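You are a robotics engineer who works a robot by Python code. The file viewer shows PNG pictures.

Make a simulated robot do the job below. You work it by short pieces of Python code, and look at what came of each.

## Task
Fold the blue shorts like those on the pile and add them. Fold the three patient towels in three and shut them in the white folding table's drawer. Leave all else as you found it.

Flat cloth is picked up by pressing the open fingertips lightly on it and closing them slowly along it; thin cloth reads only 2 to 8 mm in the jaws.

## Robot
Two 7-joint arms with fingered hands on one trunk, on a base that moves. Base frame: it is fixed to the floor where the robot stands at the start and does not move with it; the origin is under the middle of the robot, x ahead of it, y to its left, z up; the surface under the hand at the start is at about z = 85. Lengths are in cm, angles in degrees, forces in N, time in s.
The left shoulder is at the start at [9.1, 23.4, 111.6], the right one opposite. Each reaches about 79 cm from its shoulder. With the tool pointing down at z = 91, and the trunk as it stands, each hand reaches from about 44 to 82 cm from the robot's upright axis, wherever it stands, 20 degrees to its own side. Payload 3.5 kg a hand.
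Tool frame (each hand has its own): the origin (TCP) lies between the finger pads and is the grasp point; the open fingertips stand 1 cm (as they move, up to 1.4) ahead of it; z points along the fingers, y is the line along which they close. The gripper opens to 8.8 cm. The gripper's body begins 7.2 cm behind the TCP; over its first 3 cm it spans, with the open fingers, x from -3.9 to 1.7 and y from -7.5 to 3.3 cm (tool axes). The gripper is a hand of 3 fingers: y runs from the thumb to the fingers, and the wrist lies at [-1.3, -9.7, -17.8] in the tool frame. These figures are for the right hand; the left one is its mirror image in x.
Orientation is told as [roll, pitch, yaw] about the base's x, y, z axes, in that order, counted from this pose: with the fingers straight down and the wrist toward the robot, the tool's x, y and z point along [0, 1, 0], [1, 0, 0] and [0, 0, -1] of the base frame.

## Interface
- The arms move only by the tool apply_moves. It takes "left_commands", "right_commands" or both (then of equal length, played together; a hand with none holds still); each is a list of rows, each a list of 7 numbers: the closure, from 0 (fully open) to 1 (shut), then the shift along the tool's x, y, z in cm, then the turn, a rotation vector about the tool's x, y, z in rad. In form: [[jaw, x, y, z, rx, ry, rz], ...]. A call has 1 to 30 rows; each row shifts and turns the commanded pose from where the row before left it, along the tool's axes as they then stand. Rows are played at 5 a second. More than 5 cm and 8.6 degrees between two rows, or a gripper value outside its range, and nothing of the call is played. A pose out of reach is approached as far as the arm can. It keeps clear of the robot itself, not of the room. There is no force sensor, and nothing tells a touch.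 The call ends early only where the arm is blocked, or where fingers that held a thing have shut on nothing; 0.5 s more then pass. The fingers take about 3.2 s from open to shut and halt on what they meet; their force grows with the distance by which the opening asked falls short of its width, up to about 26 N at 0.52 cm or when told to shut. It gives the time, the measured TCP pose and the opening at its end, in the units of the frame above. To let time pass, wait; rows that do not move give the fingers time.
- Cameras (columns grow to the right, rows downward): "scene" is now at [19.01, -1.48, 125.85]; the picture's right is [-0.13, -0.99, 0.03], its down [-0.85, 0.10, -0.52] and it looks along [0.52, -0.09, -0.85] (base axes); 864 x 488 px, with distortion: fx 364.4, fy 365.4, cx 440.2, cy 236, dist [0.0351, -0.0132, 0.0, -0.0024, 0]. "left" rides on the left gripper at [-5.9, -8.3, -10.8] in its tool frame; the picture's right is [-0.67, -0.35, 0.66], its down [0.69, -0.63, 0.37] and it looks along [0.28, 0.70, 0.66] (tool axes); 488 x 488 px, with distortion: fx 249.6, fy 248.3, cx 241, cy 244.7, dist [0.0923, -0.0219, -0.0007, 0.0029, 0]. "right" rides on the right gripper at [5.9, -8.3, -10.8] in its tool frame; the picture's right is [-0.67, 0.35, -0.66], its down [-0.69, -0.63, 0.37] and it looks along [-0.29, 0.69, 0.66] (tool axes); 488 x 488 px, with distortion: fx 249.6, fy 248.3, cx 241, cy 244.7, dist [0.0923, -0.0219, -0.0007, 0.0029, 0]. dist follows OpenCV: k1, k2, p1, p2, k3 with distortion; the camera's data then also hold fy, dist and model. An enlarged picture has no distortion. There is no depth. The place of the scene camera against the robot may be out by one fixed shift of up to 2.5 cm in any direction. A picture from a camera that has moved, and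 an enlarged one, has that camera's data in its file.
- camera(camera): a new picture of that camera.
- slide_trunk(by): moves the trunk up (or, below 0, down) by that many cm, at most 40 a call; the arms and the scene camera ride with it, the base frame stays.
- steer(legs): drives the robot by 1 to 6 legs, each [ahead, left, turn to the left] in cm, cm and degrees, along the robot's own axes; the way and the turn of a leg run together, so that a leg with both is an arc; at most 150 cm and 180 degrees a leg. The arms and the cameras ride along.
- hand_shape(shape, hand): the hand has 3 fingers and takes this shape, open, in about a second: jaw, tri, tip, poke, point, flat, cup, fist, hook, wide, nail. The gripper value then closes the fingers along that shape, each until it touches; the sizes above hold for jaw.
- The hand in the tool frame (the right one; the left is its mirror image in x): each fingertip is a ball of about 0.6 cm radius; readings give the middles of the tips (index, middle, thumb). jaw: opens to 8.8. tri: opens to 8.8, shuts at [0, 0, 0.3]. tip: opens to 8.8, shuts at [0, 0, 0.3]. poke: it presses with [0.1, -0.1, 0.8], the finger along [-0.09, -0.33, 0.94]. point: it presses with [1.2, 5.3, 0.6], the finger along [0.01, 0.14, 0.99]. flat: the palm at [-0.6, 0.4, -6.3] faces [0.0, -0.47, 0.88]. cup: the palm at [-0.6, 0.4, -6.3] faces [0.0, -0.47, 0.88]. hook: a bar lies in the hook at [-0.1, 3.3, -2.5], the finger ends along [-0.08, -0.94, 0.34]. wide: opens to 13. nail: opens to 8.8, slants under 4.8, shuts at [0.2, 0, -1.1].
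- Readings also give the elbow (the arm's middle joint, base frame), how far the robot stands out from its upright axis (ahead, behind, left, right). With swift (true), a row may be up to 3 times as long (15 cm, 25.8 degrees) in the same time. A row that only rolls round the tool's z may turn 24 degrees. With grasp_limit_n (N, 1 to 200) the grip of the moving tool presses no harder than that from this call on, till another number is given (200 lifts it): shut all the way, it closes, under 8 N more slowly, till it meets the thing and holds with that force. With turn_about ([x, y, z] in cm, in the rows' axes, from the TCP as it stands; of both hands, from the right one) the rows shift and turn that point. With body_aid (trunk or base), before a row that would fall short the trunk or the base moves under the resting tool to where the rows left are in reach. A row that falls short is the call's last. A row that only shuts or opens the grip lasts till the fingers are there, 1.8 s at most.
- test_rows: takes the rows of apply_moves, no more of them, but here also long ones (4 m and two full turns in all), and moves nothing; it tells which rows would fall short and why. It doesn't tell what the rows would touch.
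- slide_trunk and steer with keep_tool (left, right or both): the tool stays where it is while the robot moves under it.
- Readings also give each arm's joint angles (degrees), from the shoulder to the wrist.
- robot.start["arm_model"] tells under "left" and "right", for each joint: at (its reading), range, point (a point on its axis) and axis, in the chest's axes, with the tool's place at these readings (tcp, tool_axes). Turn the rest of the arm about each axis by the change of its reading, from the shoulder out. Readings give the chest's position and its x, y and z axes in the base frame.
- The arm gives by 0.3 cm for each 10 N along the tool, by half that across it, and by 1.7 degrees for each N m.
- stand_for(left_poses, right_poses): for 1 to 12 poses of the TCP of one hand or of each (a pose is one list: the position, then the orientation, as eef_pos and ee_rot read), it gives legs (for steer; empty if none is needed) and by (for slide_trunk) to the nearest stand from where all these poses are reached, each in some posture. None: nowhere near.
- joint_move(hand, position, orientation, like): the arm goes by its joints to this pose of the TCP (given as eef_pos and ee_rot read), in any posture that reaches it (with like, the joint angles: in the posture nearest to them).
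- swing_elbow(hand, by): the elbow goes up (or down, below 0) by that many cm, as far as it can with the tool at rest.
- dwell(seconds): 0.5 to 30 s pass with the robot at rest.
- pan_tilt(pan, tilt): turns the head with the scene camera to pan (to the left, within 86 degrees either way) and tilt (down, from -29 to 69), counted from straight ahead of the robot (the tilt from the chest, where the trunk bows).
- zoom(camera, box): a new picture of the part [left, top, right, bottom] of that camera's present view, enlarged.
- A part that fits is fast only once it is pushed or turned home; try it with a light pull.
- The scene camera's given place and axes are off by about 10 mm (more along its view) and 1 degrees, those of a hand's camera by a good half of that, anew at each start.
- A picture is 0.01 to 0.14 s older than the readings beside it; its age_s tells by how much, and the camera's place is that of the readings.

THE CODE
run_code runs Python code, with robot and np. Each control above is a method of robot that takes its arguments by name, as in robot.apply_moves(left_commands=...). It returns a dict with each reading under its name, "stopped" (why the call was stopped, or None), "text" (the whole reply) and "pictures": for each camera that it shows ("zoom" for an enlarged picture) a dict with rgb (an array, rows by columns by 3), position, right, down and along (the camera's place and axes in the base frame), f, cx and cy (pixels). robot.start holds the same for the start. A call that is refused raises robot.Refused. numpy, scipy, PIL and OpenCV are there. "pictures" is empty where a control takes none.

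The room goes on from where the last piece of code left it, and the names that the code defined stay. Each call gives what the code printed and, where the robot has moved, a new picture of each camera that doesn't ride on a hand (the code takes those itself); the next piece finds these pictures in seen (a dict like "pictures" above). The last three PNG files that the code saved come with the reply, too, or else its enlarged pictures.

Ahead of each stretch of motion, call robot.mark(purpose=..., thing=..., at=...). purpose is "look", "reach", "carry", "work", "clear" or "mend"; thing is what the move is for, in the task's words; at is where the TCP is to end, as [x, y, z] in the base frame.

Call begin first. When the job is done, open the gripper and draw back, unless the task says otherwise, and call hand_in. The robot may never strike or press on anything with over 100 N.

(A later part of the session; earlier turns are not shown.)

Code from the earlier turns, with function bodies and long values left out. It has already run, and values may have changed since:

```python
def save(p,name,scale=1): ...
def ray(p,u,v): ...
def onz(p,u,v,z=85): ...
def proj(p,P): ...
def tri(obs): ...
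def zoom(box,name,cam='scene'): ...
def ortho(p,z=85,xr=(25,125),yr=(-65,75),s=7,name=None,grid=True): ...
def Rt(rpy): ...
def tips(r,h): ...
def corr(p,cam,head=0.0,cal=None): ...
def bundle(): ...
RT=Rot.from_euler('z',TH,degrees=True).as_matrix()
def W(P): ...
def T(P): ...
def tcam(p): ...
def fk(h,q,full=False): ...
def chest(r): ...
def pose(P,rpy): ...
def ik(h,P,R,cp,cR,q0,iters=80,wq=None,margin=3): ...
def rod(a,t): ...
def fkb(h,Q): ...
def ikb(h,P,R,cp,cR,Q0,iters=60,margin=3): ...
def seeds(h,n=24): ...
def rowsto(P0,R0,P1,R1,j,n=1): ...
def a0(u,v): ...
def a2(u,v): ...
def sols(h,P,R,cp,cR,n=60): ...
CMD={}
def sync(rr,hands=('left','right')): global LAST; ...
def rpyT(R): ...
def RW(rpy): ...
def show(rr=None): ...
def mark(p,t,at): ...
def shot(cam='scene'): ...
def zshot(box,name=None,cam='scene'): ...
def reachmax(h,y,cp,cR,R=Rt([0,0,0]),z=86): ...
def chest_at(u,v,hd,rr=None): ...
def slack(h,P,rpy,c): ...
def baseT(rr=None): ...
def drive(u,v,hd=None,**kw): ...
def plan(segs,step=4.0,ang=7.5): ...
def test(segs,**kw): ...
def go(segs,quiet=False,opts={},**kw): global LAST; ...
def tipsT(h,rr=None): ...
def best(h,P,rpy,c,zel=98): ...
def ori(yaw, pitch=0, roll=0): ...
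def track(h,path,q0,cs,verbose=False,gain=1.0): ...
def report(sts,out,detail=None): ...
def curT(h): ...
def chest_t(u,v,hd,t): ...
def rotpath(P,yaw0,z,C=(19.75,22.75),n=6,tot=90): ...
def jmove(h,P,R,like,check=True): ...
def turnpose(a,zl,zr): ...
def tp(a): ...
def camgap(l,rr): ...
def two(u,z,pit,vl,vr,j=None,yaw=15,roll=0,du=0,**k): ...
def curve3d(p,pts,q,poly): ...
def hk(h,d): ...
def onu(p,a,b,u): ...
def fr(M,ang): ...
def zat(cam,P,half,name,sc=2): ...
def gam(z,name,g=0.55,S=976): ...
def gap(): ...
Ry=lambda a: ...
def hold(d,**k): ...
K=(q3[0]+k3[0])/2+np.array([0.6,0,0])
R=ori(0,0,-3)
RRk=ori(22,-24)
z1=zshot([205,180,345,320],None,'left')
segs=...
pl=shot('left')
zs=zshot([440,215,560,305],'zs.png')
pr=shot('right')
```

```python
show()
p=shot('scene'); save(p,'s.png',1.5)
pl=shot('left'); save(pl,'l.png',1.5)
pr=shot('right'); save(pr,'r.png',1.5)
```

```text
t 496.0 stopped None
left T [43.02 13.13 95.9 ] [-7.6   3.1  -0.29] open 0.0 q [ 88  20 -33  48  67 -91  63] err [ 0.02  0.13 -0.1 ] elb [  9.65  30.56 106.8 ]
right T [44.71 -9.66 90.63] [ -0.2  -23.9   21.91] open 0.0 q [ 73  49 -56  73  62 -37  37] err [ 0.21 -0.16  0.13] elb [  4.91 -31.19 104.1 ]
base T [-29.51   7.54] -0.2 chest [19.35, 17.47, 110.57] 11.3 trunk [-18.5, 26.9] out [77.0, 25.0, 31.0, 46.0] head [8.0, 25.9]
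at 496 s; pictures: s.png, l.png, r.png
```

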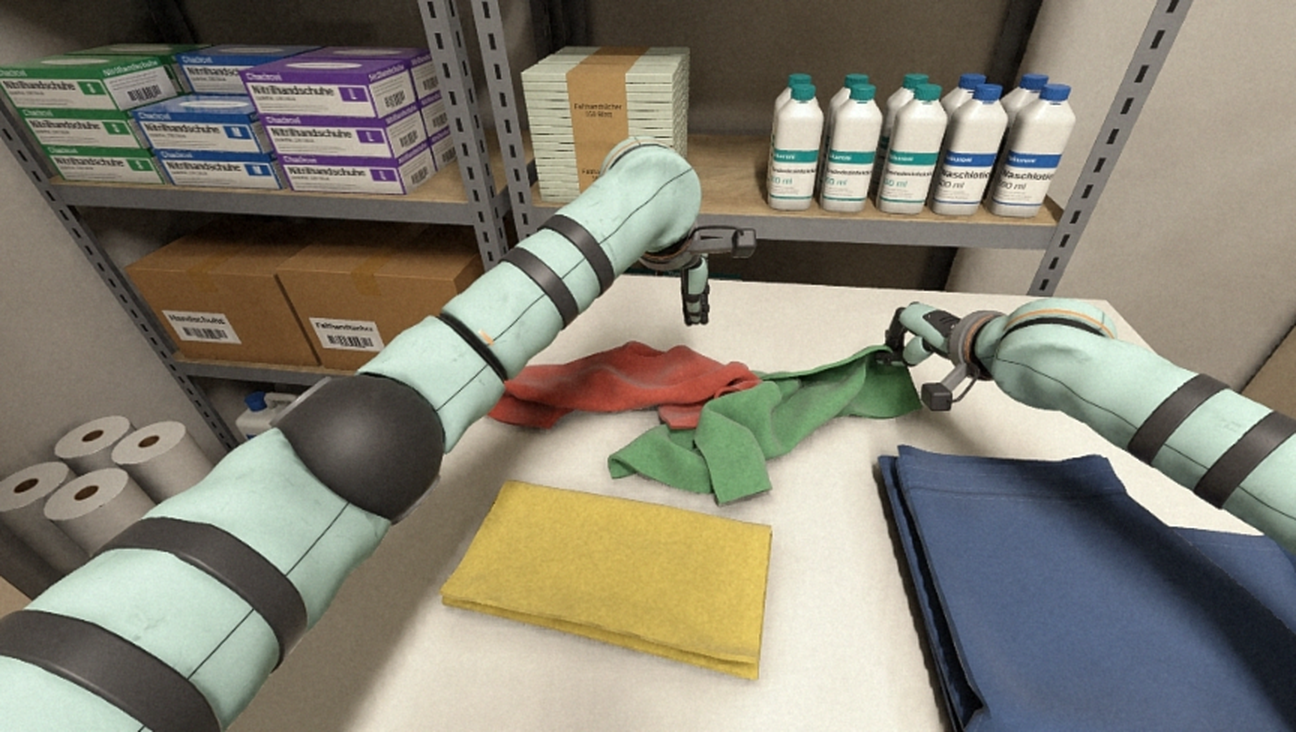

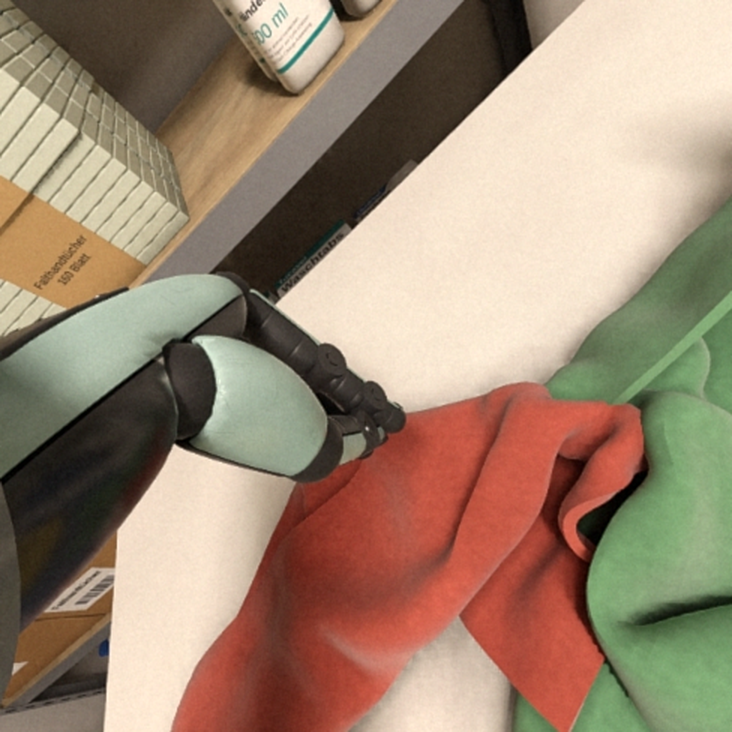

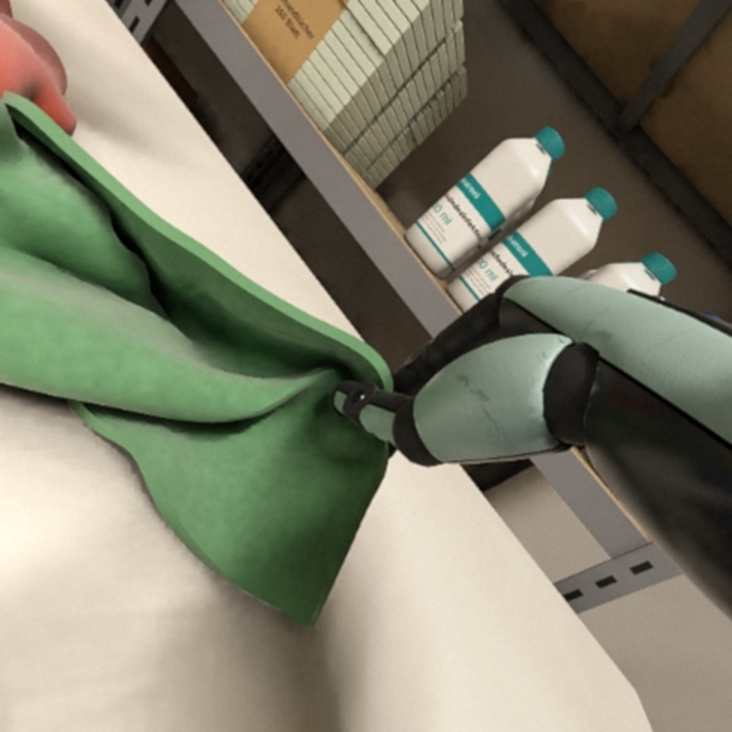

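```python
mark('mend','red patient towel',[40,13.5,87])
segs=[dict(l=([40.6,13.5,92],ori(15,0),0.42),n=9),dict(l=([40,13.5,86.7],ori(20,0),0.42),n=4)]
if test(segs):
    go(segs)
    pl=shot('left'); save(pl,'l.png',1.5)
    zat('scene',[40,11,87],70,'z.png',1)
```

```text
13 rows: every row is in reach
t 499.2 stopped None
left T [39.98 13.65 87.03] [ 0.2  -0.5  19.51] open 5.33 q [  79   17  -43   57   53 -101   95] err [-0.02  0.15  0.33] elb [  8.31  30.15 101.3 ]
right T [44.6  -9.73 90.64] [ -0.1  -23.9   21.81] open 0.0 q [ 73  49 -56  72  62 -37  36] err [ 0.1  -0.23  0.14] elb [  4.97 -31.07 104.  ]
base T [-29.51   7.54] -0.2 chest [19.17, 17.47, 110.57] 11.2 trunk [-18.5, 26.9] out [77.0, 25.0, 31.0, 46.0] head [8.0, 25.9]
at 499 s; pictures: scene, l.png, z.png
```

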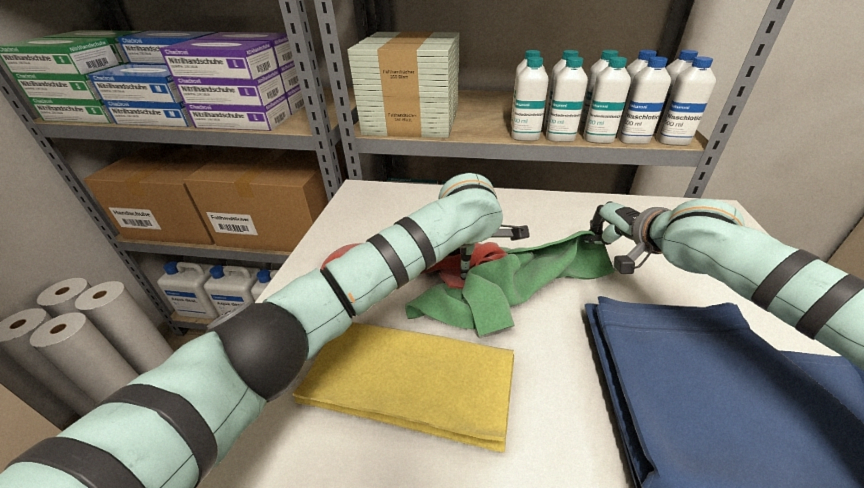

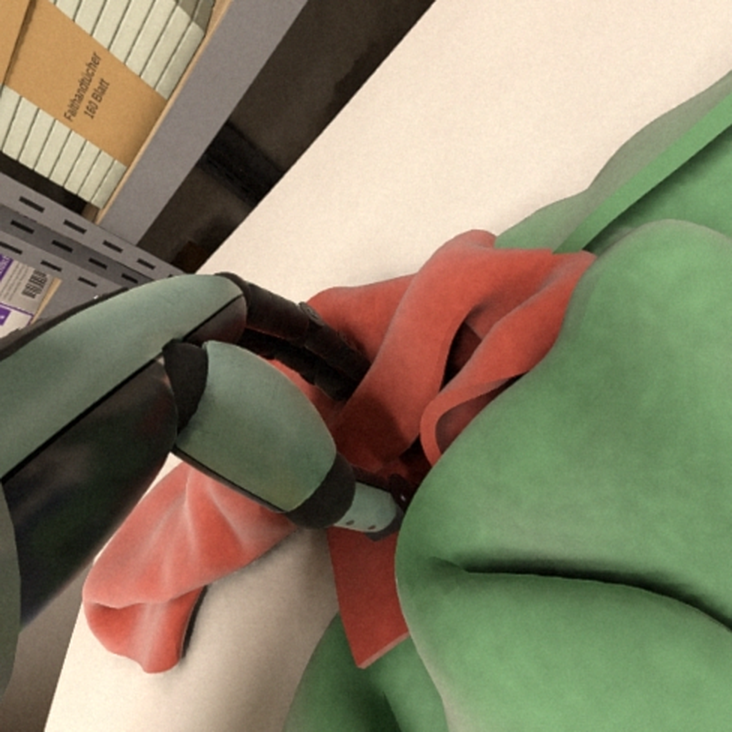

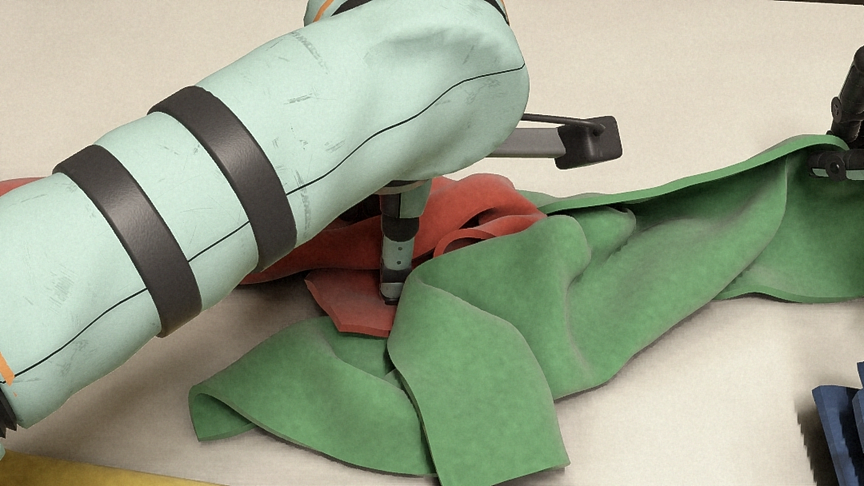

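```python
rr=go([dict(l=([40,13.55,86.9],None,1.0),n=10),dict(l=(None,None,1.0),n=2)],opts=dict(grasp_limit_n=200),quiet=True)
print(gap())
if not rr['stopped']:
    rr=go([dict(l=([40.5,13.5,91],ori(15,0),1.0),n=4)])
print(gap())
pl=shot('left'); save(pl,'l.png',1.5)
zat('scene',[41,5,89],80,'z.png',1)
```

```text
(24.07, -0.31, 1.18, 0.0)
t 504.7 stopped None
left T [40.48 13.65 90.94] [ 0.2   0.1  14.81] open 0.87 q [  82   18  -40   59   57 -103   89] err [-0.02  0.15 -0.06] elb [  8.83  30.52 103.1 ]
right T [44.71 -9.66 90.61] [ -0.2  -23.9   21.91] open 0.0 q [ 73  49 -56  73  62 -37  37] err [ 0.21 -0.16  0.11] elb [  4.91 -31.19 104.  ]
base T [-29.51   7.54] -0.2 chest [19.36, 17.46, 110.54] 11.3 trunk [-18.5, 26.9] out [77.0, 25.0, 31.0, 46.0] head [8.0, 25.9]
(23.7, -0.35, 0.87, 0.0)
at 505 s; pictures: scene, l.png, z.png
```

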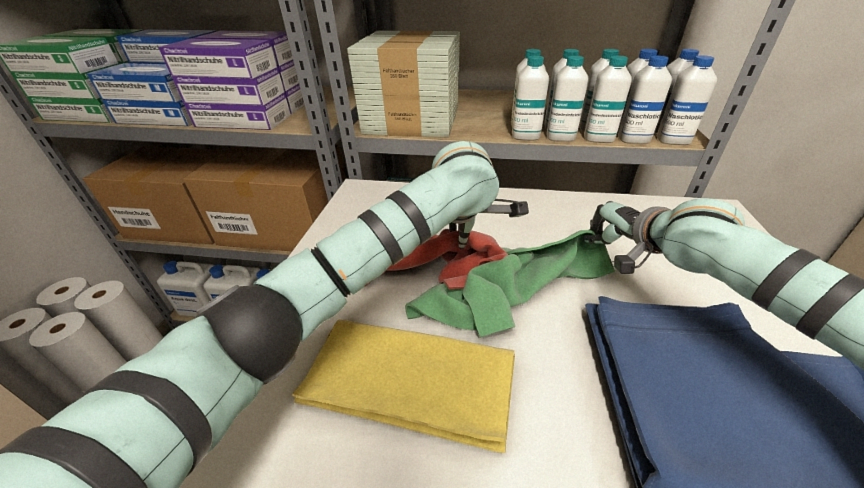

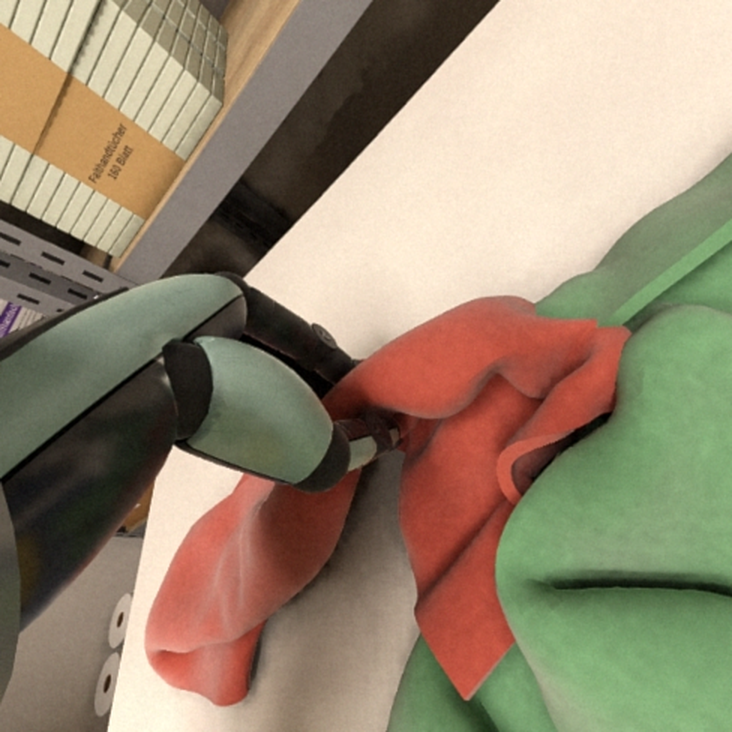

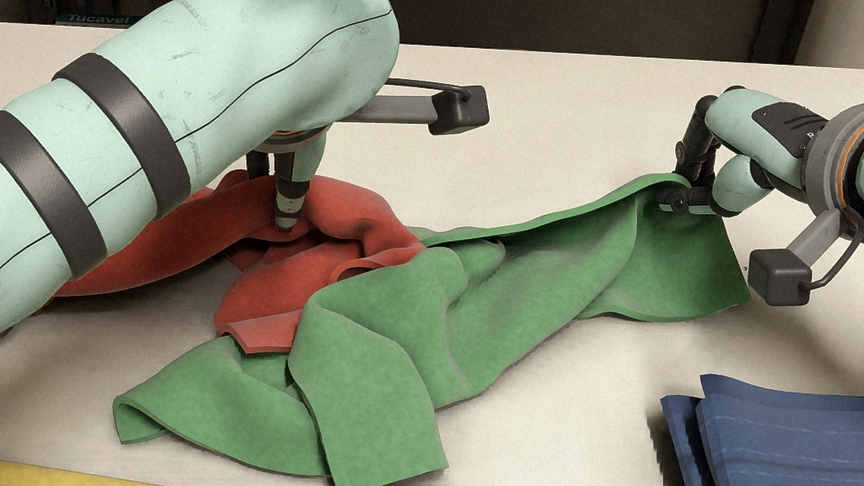

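```python
mark('mend','red and green patient towels',[39.5,20,91])
d=np.array([40.5-44.5,13.5+9.5,0]);d/=np.linalg.norm(d)
Pl=np.array([40.5,13.5,91.]);log=[]
for s in [2,3.5,4.7,5.7,6.7,7.7,8.7]:
    rr=go([dict(l=(Pl+d*s,None,1.0),n=2)],quiet=True)
    g=gap();log.append(g[1]);print(s,g,rr['stopped'])
    if rr['stopped'] or g[1]>0.75: break
pl=shot('left'); save(pl,'l.png',1.5)
zat('scene',[42,6,90],80,'z.png',1)
pr=shot('right'); save(pr,'r.png',1.5)
```

```text
2 (25.69, -0.34, 0.68, 0.0) None
3.5 (27.1, -0.25, 0.68, 0.0) None
4.7 (28.06, -0.01, 0.68, 0.0) None
5.7 (28.7, 0.35, 0.65, 0.0) None
6.7 (29.35, 0.7, 0.62, 0.0) None
7.7 (30.21, 0.84, 0.62, 0.0) None
at 510 s; pictures: scene, l.png, z.png, r.png
```

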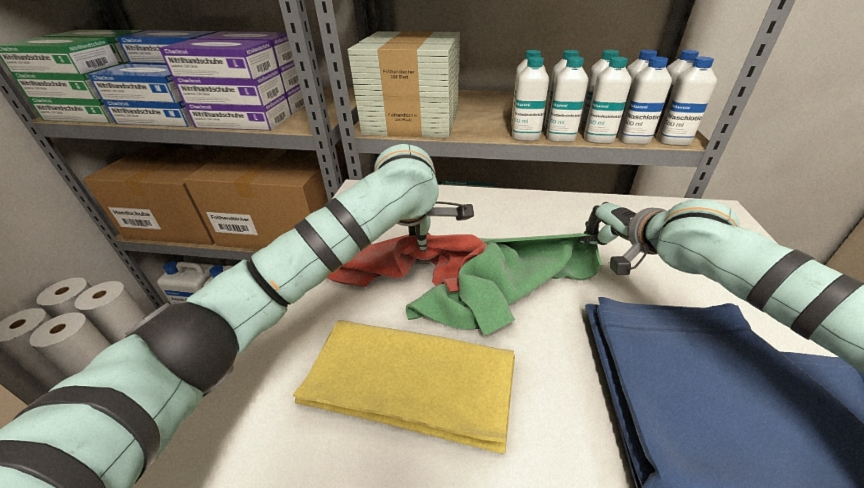

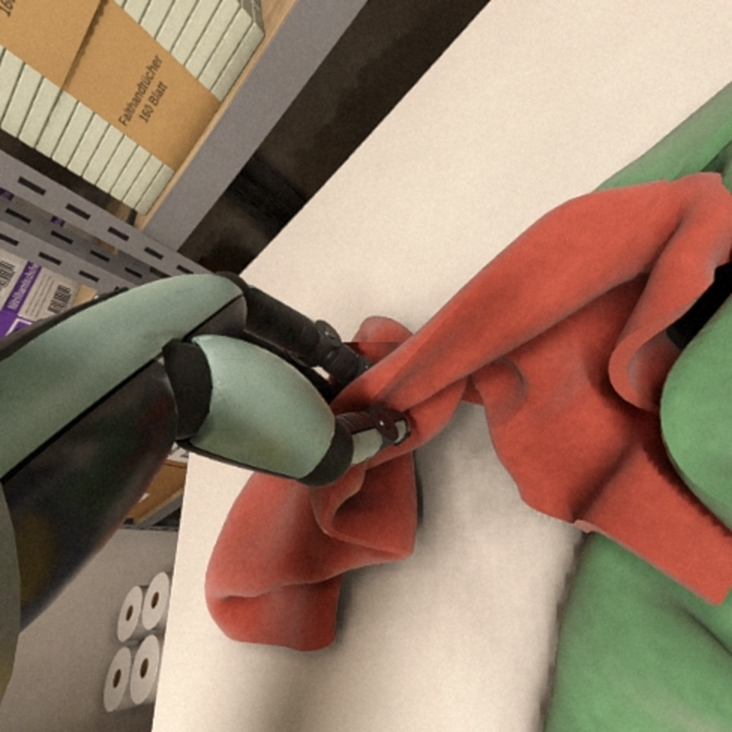

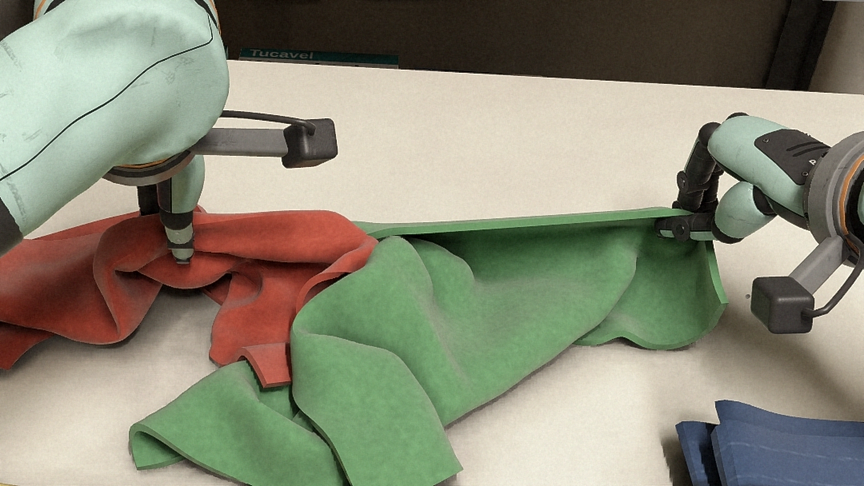

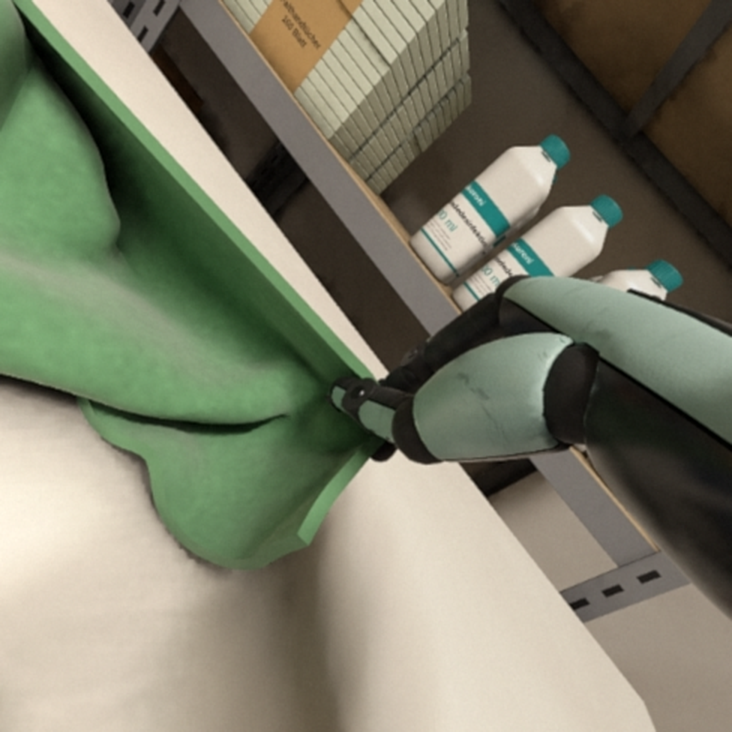

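```python
for s in [8.7,9.5]:
    rr=go([dict(l=(Pl+d*s,None,1.0),n=2)],quiet=True)
    g=gap();log.append(g[1]);print(s,g,rr['stopped'])
    if rr['stopped'] or g[1]<log[-2]+0.05: break
pl=shot('left'); save(pl,'l.png',1.5)
zat('scene',[42,6,90],80,'z.png',1)
zat('scene',[42,7,90],30,'z2.png',1)
```

```text
8.7 (30.92, 1.13, 0.59, 0.0) None
9.5 (31.56, 1.29, 0.5, 0.0) None
at 512 s; pictures: scene, l.png, z.png, z2.png
```

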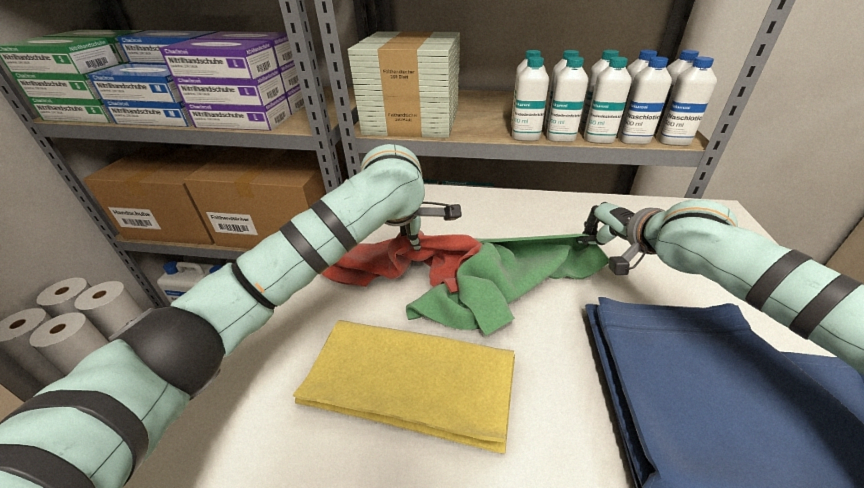

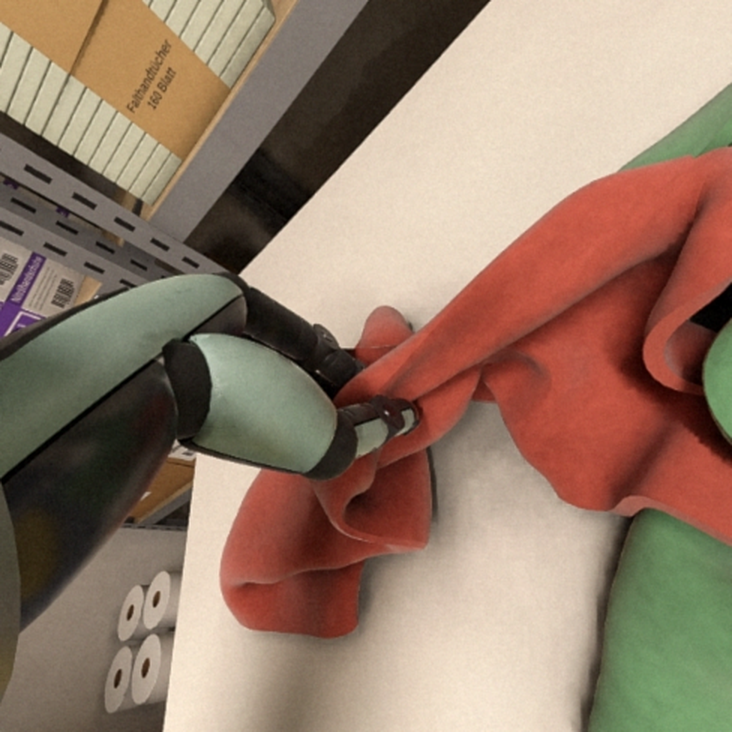

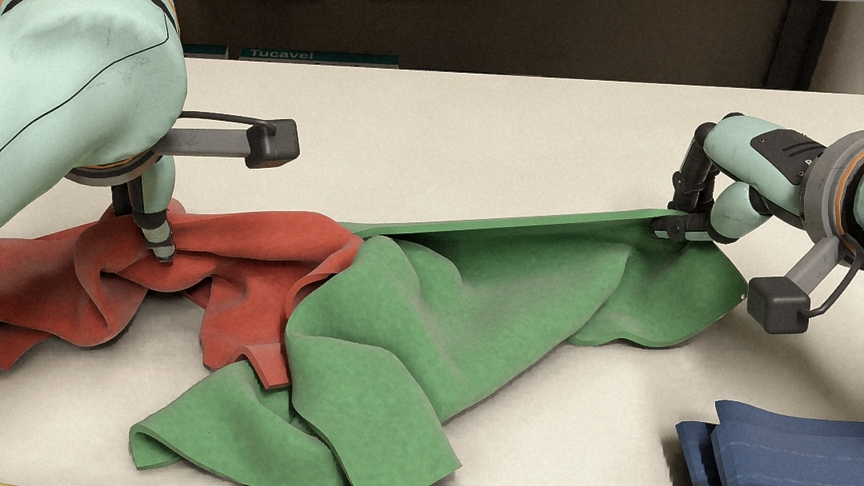

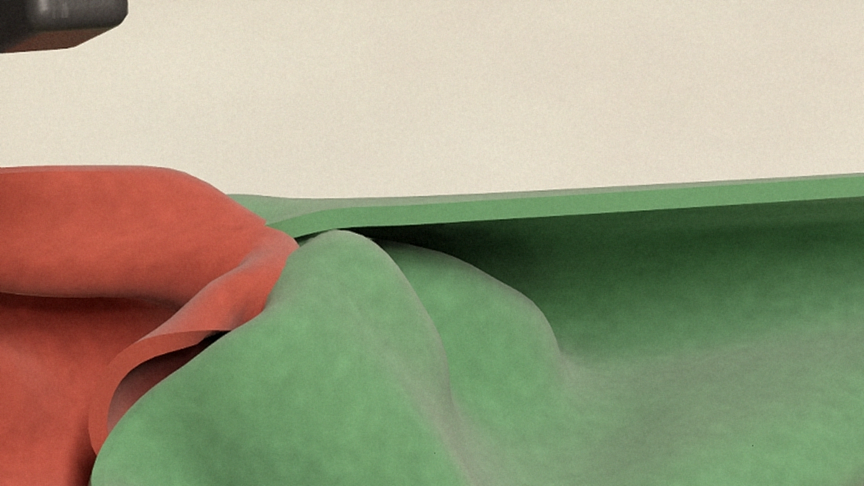

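```python
mark('carry','green and red patient towels',[38,8,124])
segs=[dict(l=([39.8,17,91.5],None,1.0),r=(None,None,None),n=3),
      dict(l=([39,21,104],ori(0,-15),1.0),r=([41,-2,108],ori(20,-30),None),n=6),
      dict(l=([37,30,118],ori(-10,-25),1.0),r=([37,8.5,125],ori(15,-40),None),n=7)]
print(camgap((np.array([37,30,118]),ori(-10,-25)),(np.array([37,8.5,125]),ori(15,-40))))
if test(segs):
    go(segs,opts=dict(grasp_limit_n=20))
    p=shot('scene'); save(p,'s.png',1.5)
    pl=shot('left'); save(pl,'l.png',1.5)
    pr=shot('right'); save(pr,'r.png',1.5)
```

```text
15.80846277404778
16 rows: every row is in reach
t 516.4 stopped None
left T [ 37.05  30.17 117.94] [ -0.   -25.    -9.89] open 0.06 q [ 81  53 -19  91  78 -98  56] err [ 0.05  0.17 -0.06] elb [  5.04  47.45 110.2 ]
right T [ 37.16   8.46 125.13] [  0.1  -40.1   14.71] open 0.0 q [107  38 -49  84  60 -82  77] err [ 0.16 -0.04  0.13] elb [  8.79 -20.92 119.  ]
base T [-29.51   7.54] -0.2 chest [19.34, 17.63, 110.67] 11.2 trunk [-18.5, 26.9] out [69.0, 25.0, 48.0, 36.0] head [8.0, 25.9]
at 518 s; pictures: scene, s.png, l.png, r.png
```

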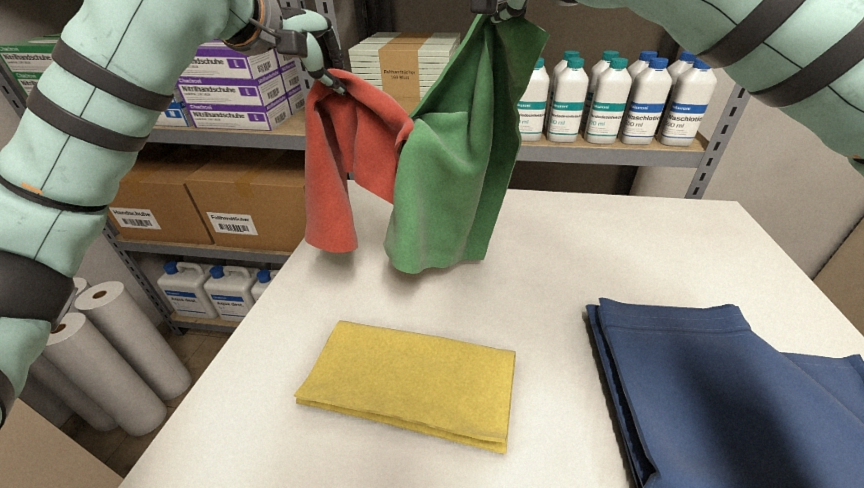

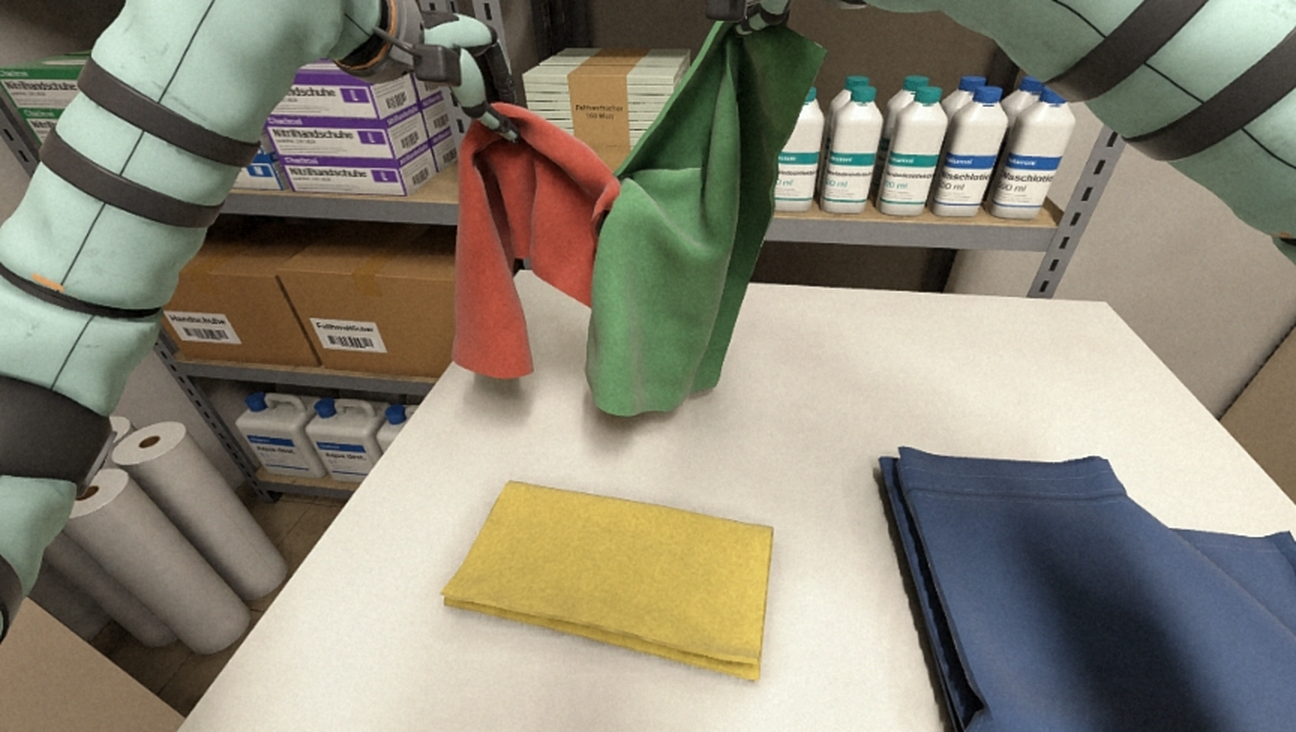

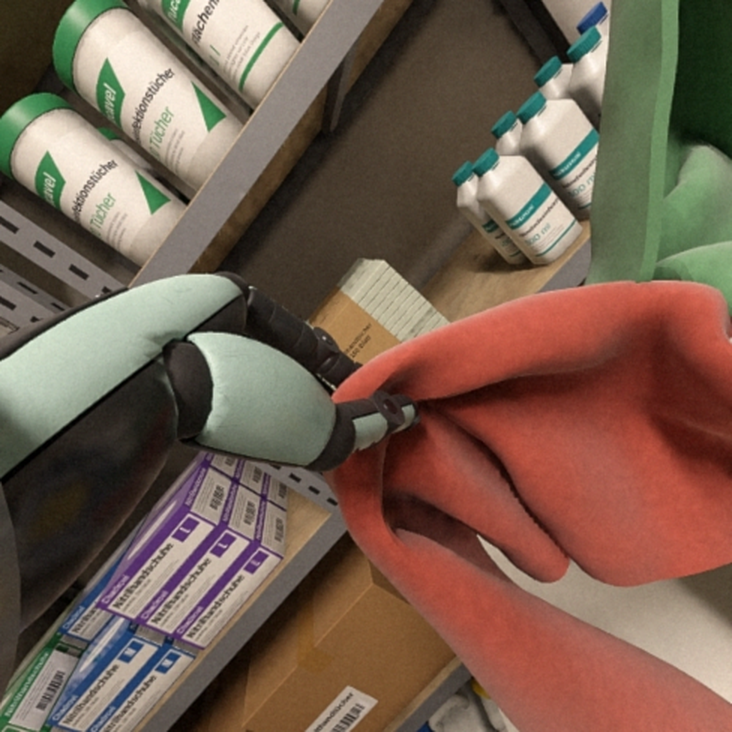

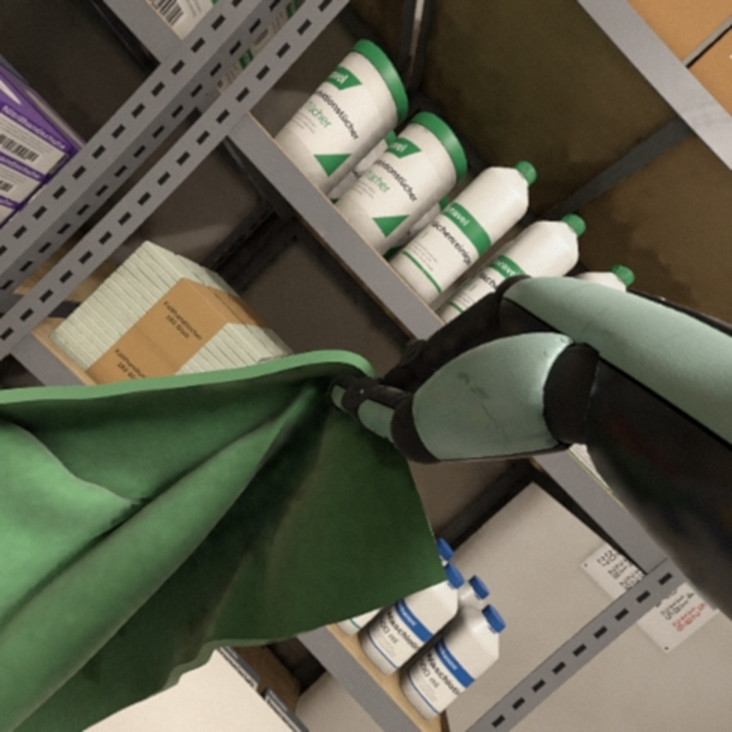

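```python
z1=zshot([270,130,570,300],None);save(z1,'z.png',1.5)
z2=zshot([300,20,580,178],None);save(z2,'z2.png',1.5)
print(p['position'])
```

```text
[ -9.45   9.38 130.77]
at 520 s; pictures: z.png, z2.png
```

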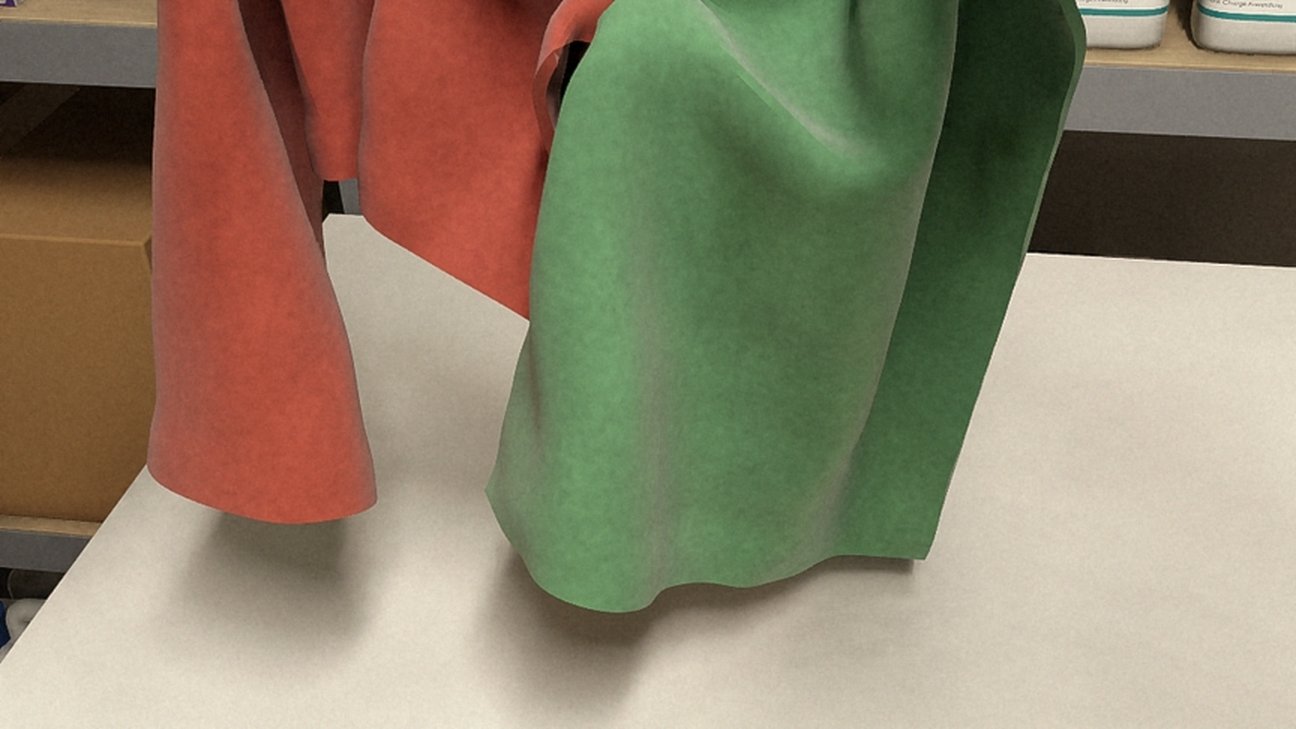

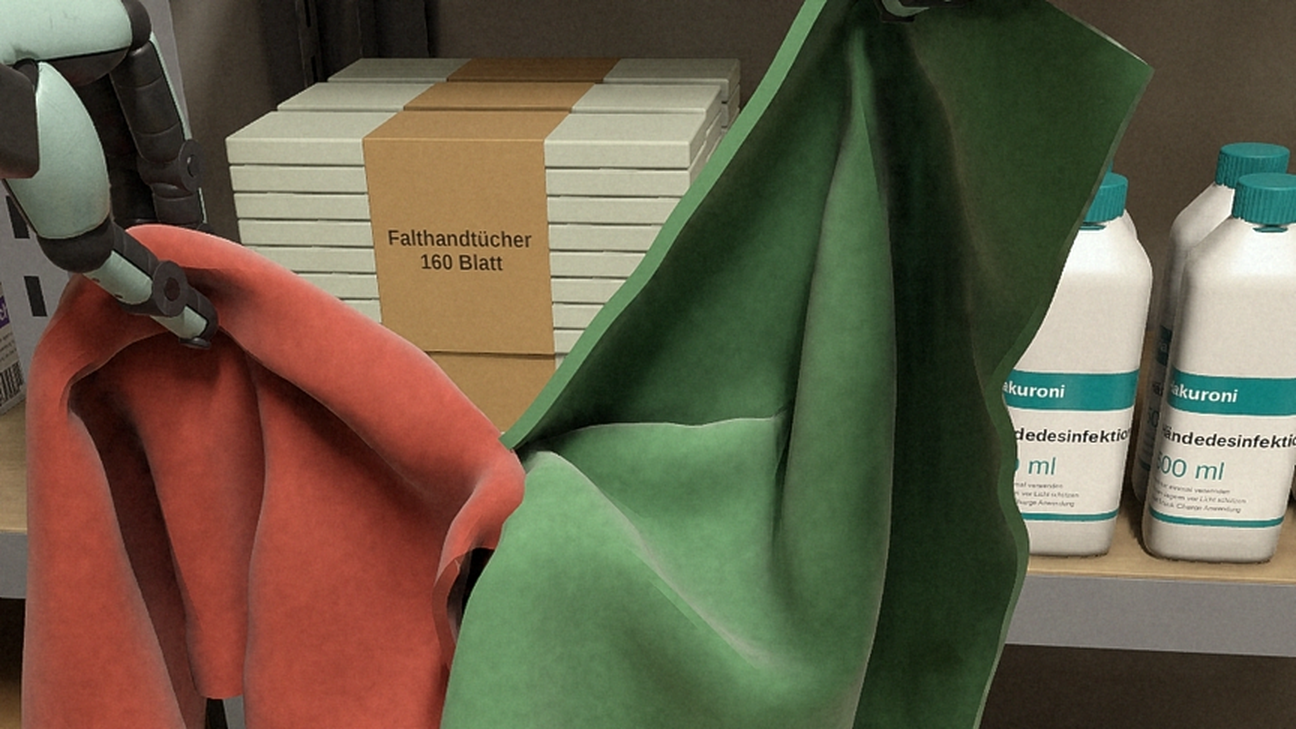

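```python
for n,(u,v),zs in [('A',(928,558),[85.5,86.5]),('B',(487,490),[88,90,92]),('front',(620,612),[88,90,92]),('redend',(280,522),[90,93,96]),('shadowfront',(580,700),[85]),('shadowA',(910,572),[85]),('shadowred',(280,640),[85])]:
    print(n,[np.round(onz(z1,u/1.5,v/1.5,z),1) for z in zs])
```

```text
A [array([42.9,  9.4, 85.5]), array([41.8,  9.4, 86.5])]
B [array([42.2, 28.7, 88. ]), array([39.8, 27.8, 90. ]), array([37.4, 26.9, 92. ])]
front [array([35.3, 21.3, 88. ]), array([33.2, 20.8, 90. ]), array([31.1, 20.2, 92. ])]
redend [array([36.7, 35.7, 90. ]), array([33.3, 33.8, 93. ]), array([29.9, 31.8, 96. ])]
shadowfront [array([33.2, 22.7, 85. ])]
shadowA [array([42.5, 10.1, 85. ])]
shadowred [array([34.9, 36. , 85. ])]
at 520 s; pictures: none, as the robot has not moved
```

```python
mark('carry','green and red patient towels',[52,1,88])
def lr(Pl,Pr,pl_,pr_,yl=-10,yr=15,**k): return dict(l=(Pl,ori(yl,pl_),None),r=(Pr,ori(yr,pr_),None),**k)
segs=[lr([31,32,118.5],[31,10.5,125.5],-25,-40,n=4),
      lr([34,31.5,114],[34,9.5,121],-25,-40,n=3),
      lr([39,29.5,108],[40,7,114],-25,-38,n=3),
      lr([45,28,101],[47,4,105],-28,-36,n=4),
      lr([49.5,27.5,94],[52,1.5,96],-30,-34,n=3),
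      lr([50.5,27.5,89.5],[53,0.5,89],-30,-32,n=3)]
if test(segs):
    go(segs)
    p=shot('scene'); save(p,'s.png',1.5)
    pl=shot('left'); save(pl,'l.png',1.5)
    zat('scene',[42,17,86],110,'z.png',1.5)
```

```text
20 rows: every row is in reach
t 525.0 stopped None
left T [50.45 27.69 89.42] [  0.2  -29.6  -10.39] open 0.06 q [ 67  32 -29  55  41 -38  29] err [-0.05  0.19 -0.08] elb [ 5.69 39.81 98.5 ]
right T [53.4   0.42 89.07] [  0.3  -32.1   14.61] open 0.0 q [ 88  18 -67  23  50 -15  40] err [ 0.4  -0.08  0.07] elb [  9.17 -13.59 104.8 ]
base T [-29.51   7.54] -0.2 chest [19.35, 17.6, 110.62] 11.2 trunk [-18.5, 26.9] out [85.0, 25.0, 40.0, 30.0] head [8.0, 25.9]
at 525 s; pictures: scene, s.png, l.png, z.png
```

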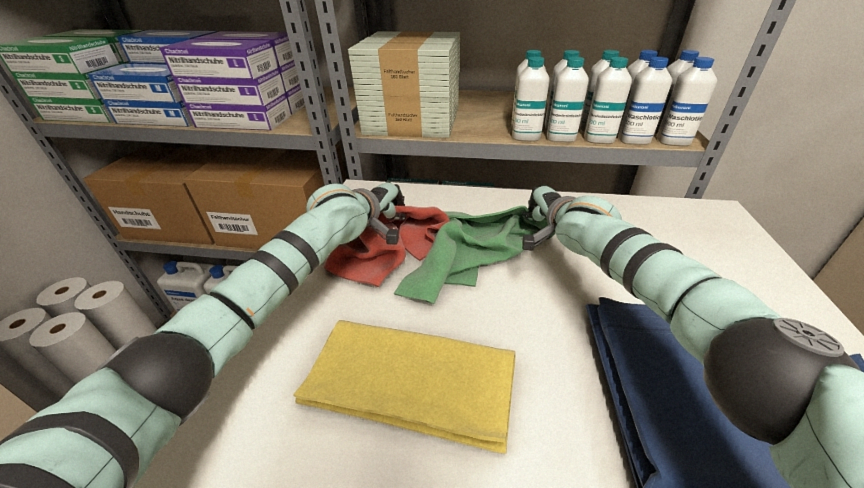

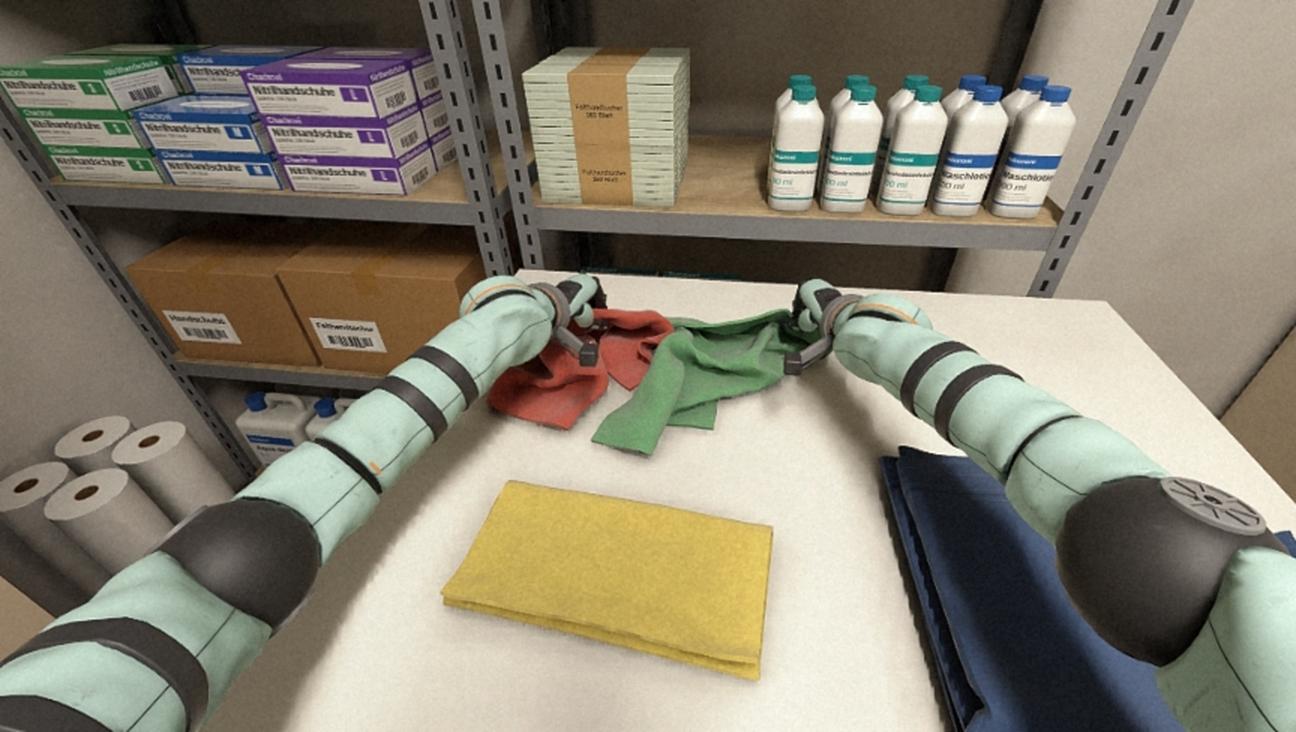

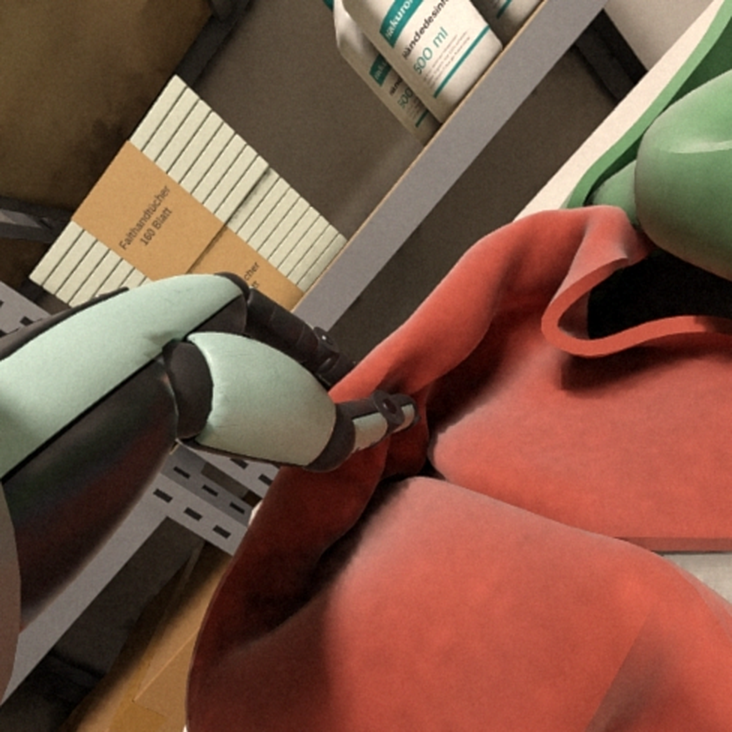

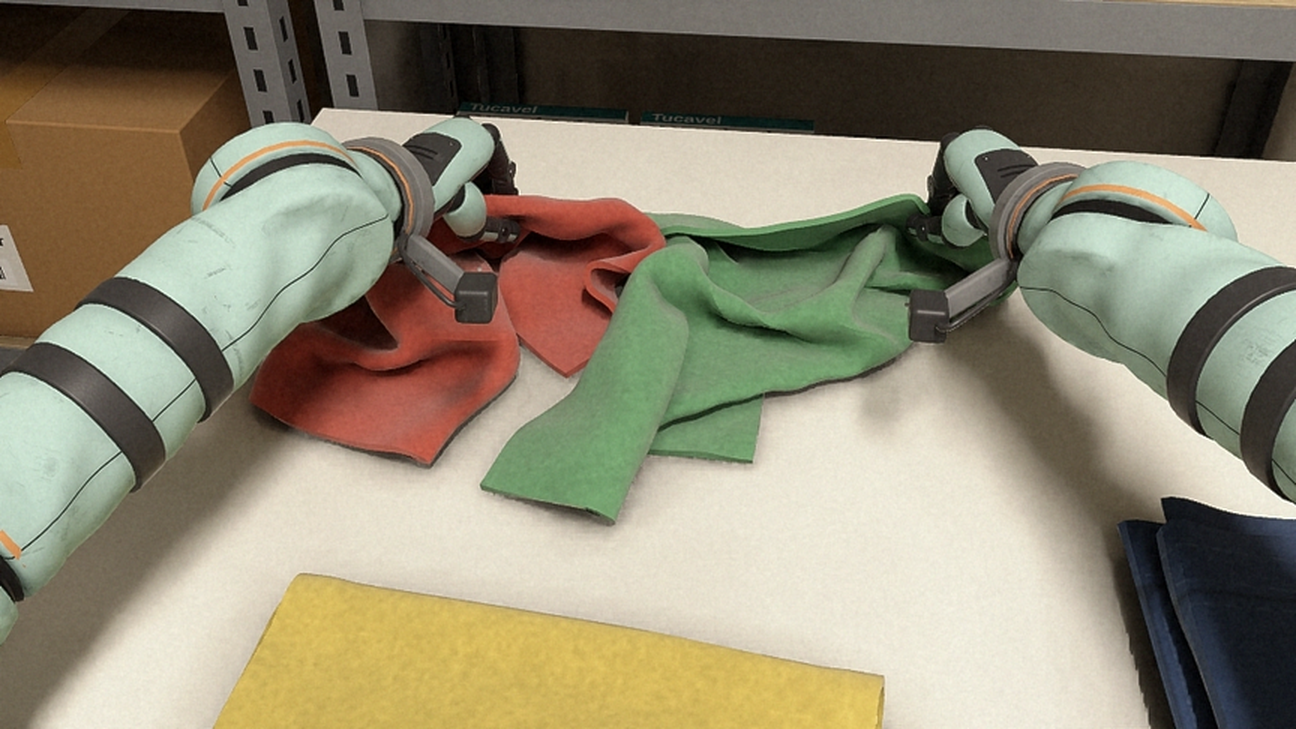

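```python
mark('clear','green and red patient towels',[42,3,99])
segs=[dict(l=([50.5,27.5,89.2],None,0.42),r=([53,0.5,88.8],None,0.42),n=8),
      dict(l=([49.3,27.5,93],ori(-10,-24),0.4),r=([51.8,0.5,92.6],ori(15,-26),0.4),n=3),
      dict(l=([45,27.5,98],ori(-10,-15),0.4),r=([47,2,98],ori(15,-15),0.4),n=3)]
if test(segs):
    go(segs)
    p=shot('scene'); save(p,'s.png',1.5)
    ortho(p,86,(0,65),(-15,50),14,'o.png')
```

```text
14 rows: every row is in reach
t 530.6 stopped None
left T [44.93 27.62 97.92] [  0.1  -14.8  -10.09] open 5.42 q [ 72  38 -26  70  61 -77  41] err [-0.07  0.12 -0.08] elb [  6.45  42.13 102.6 ]
right T [47.13  1.9  98.13] [ -0.   -15.1   14.81] open 5.3 q [ 96  32 -66  53  73 -56  51] err [ 0.13 -0.1   0.13] elb [  9.87 -19.33 111.3 ]
base T [-29.51   7.54] -0.2 chest [19.39, 17.58, 110.63] 11.2 trunk [-18.5, 26.9] out [82.0, 25.0, 42.0, 34.0] head [8.0, 25.9]
at 531 s; pictures: scene, s.png, o.png
```

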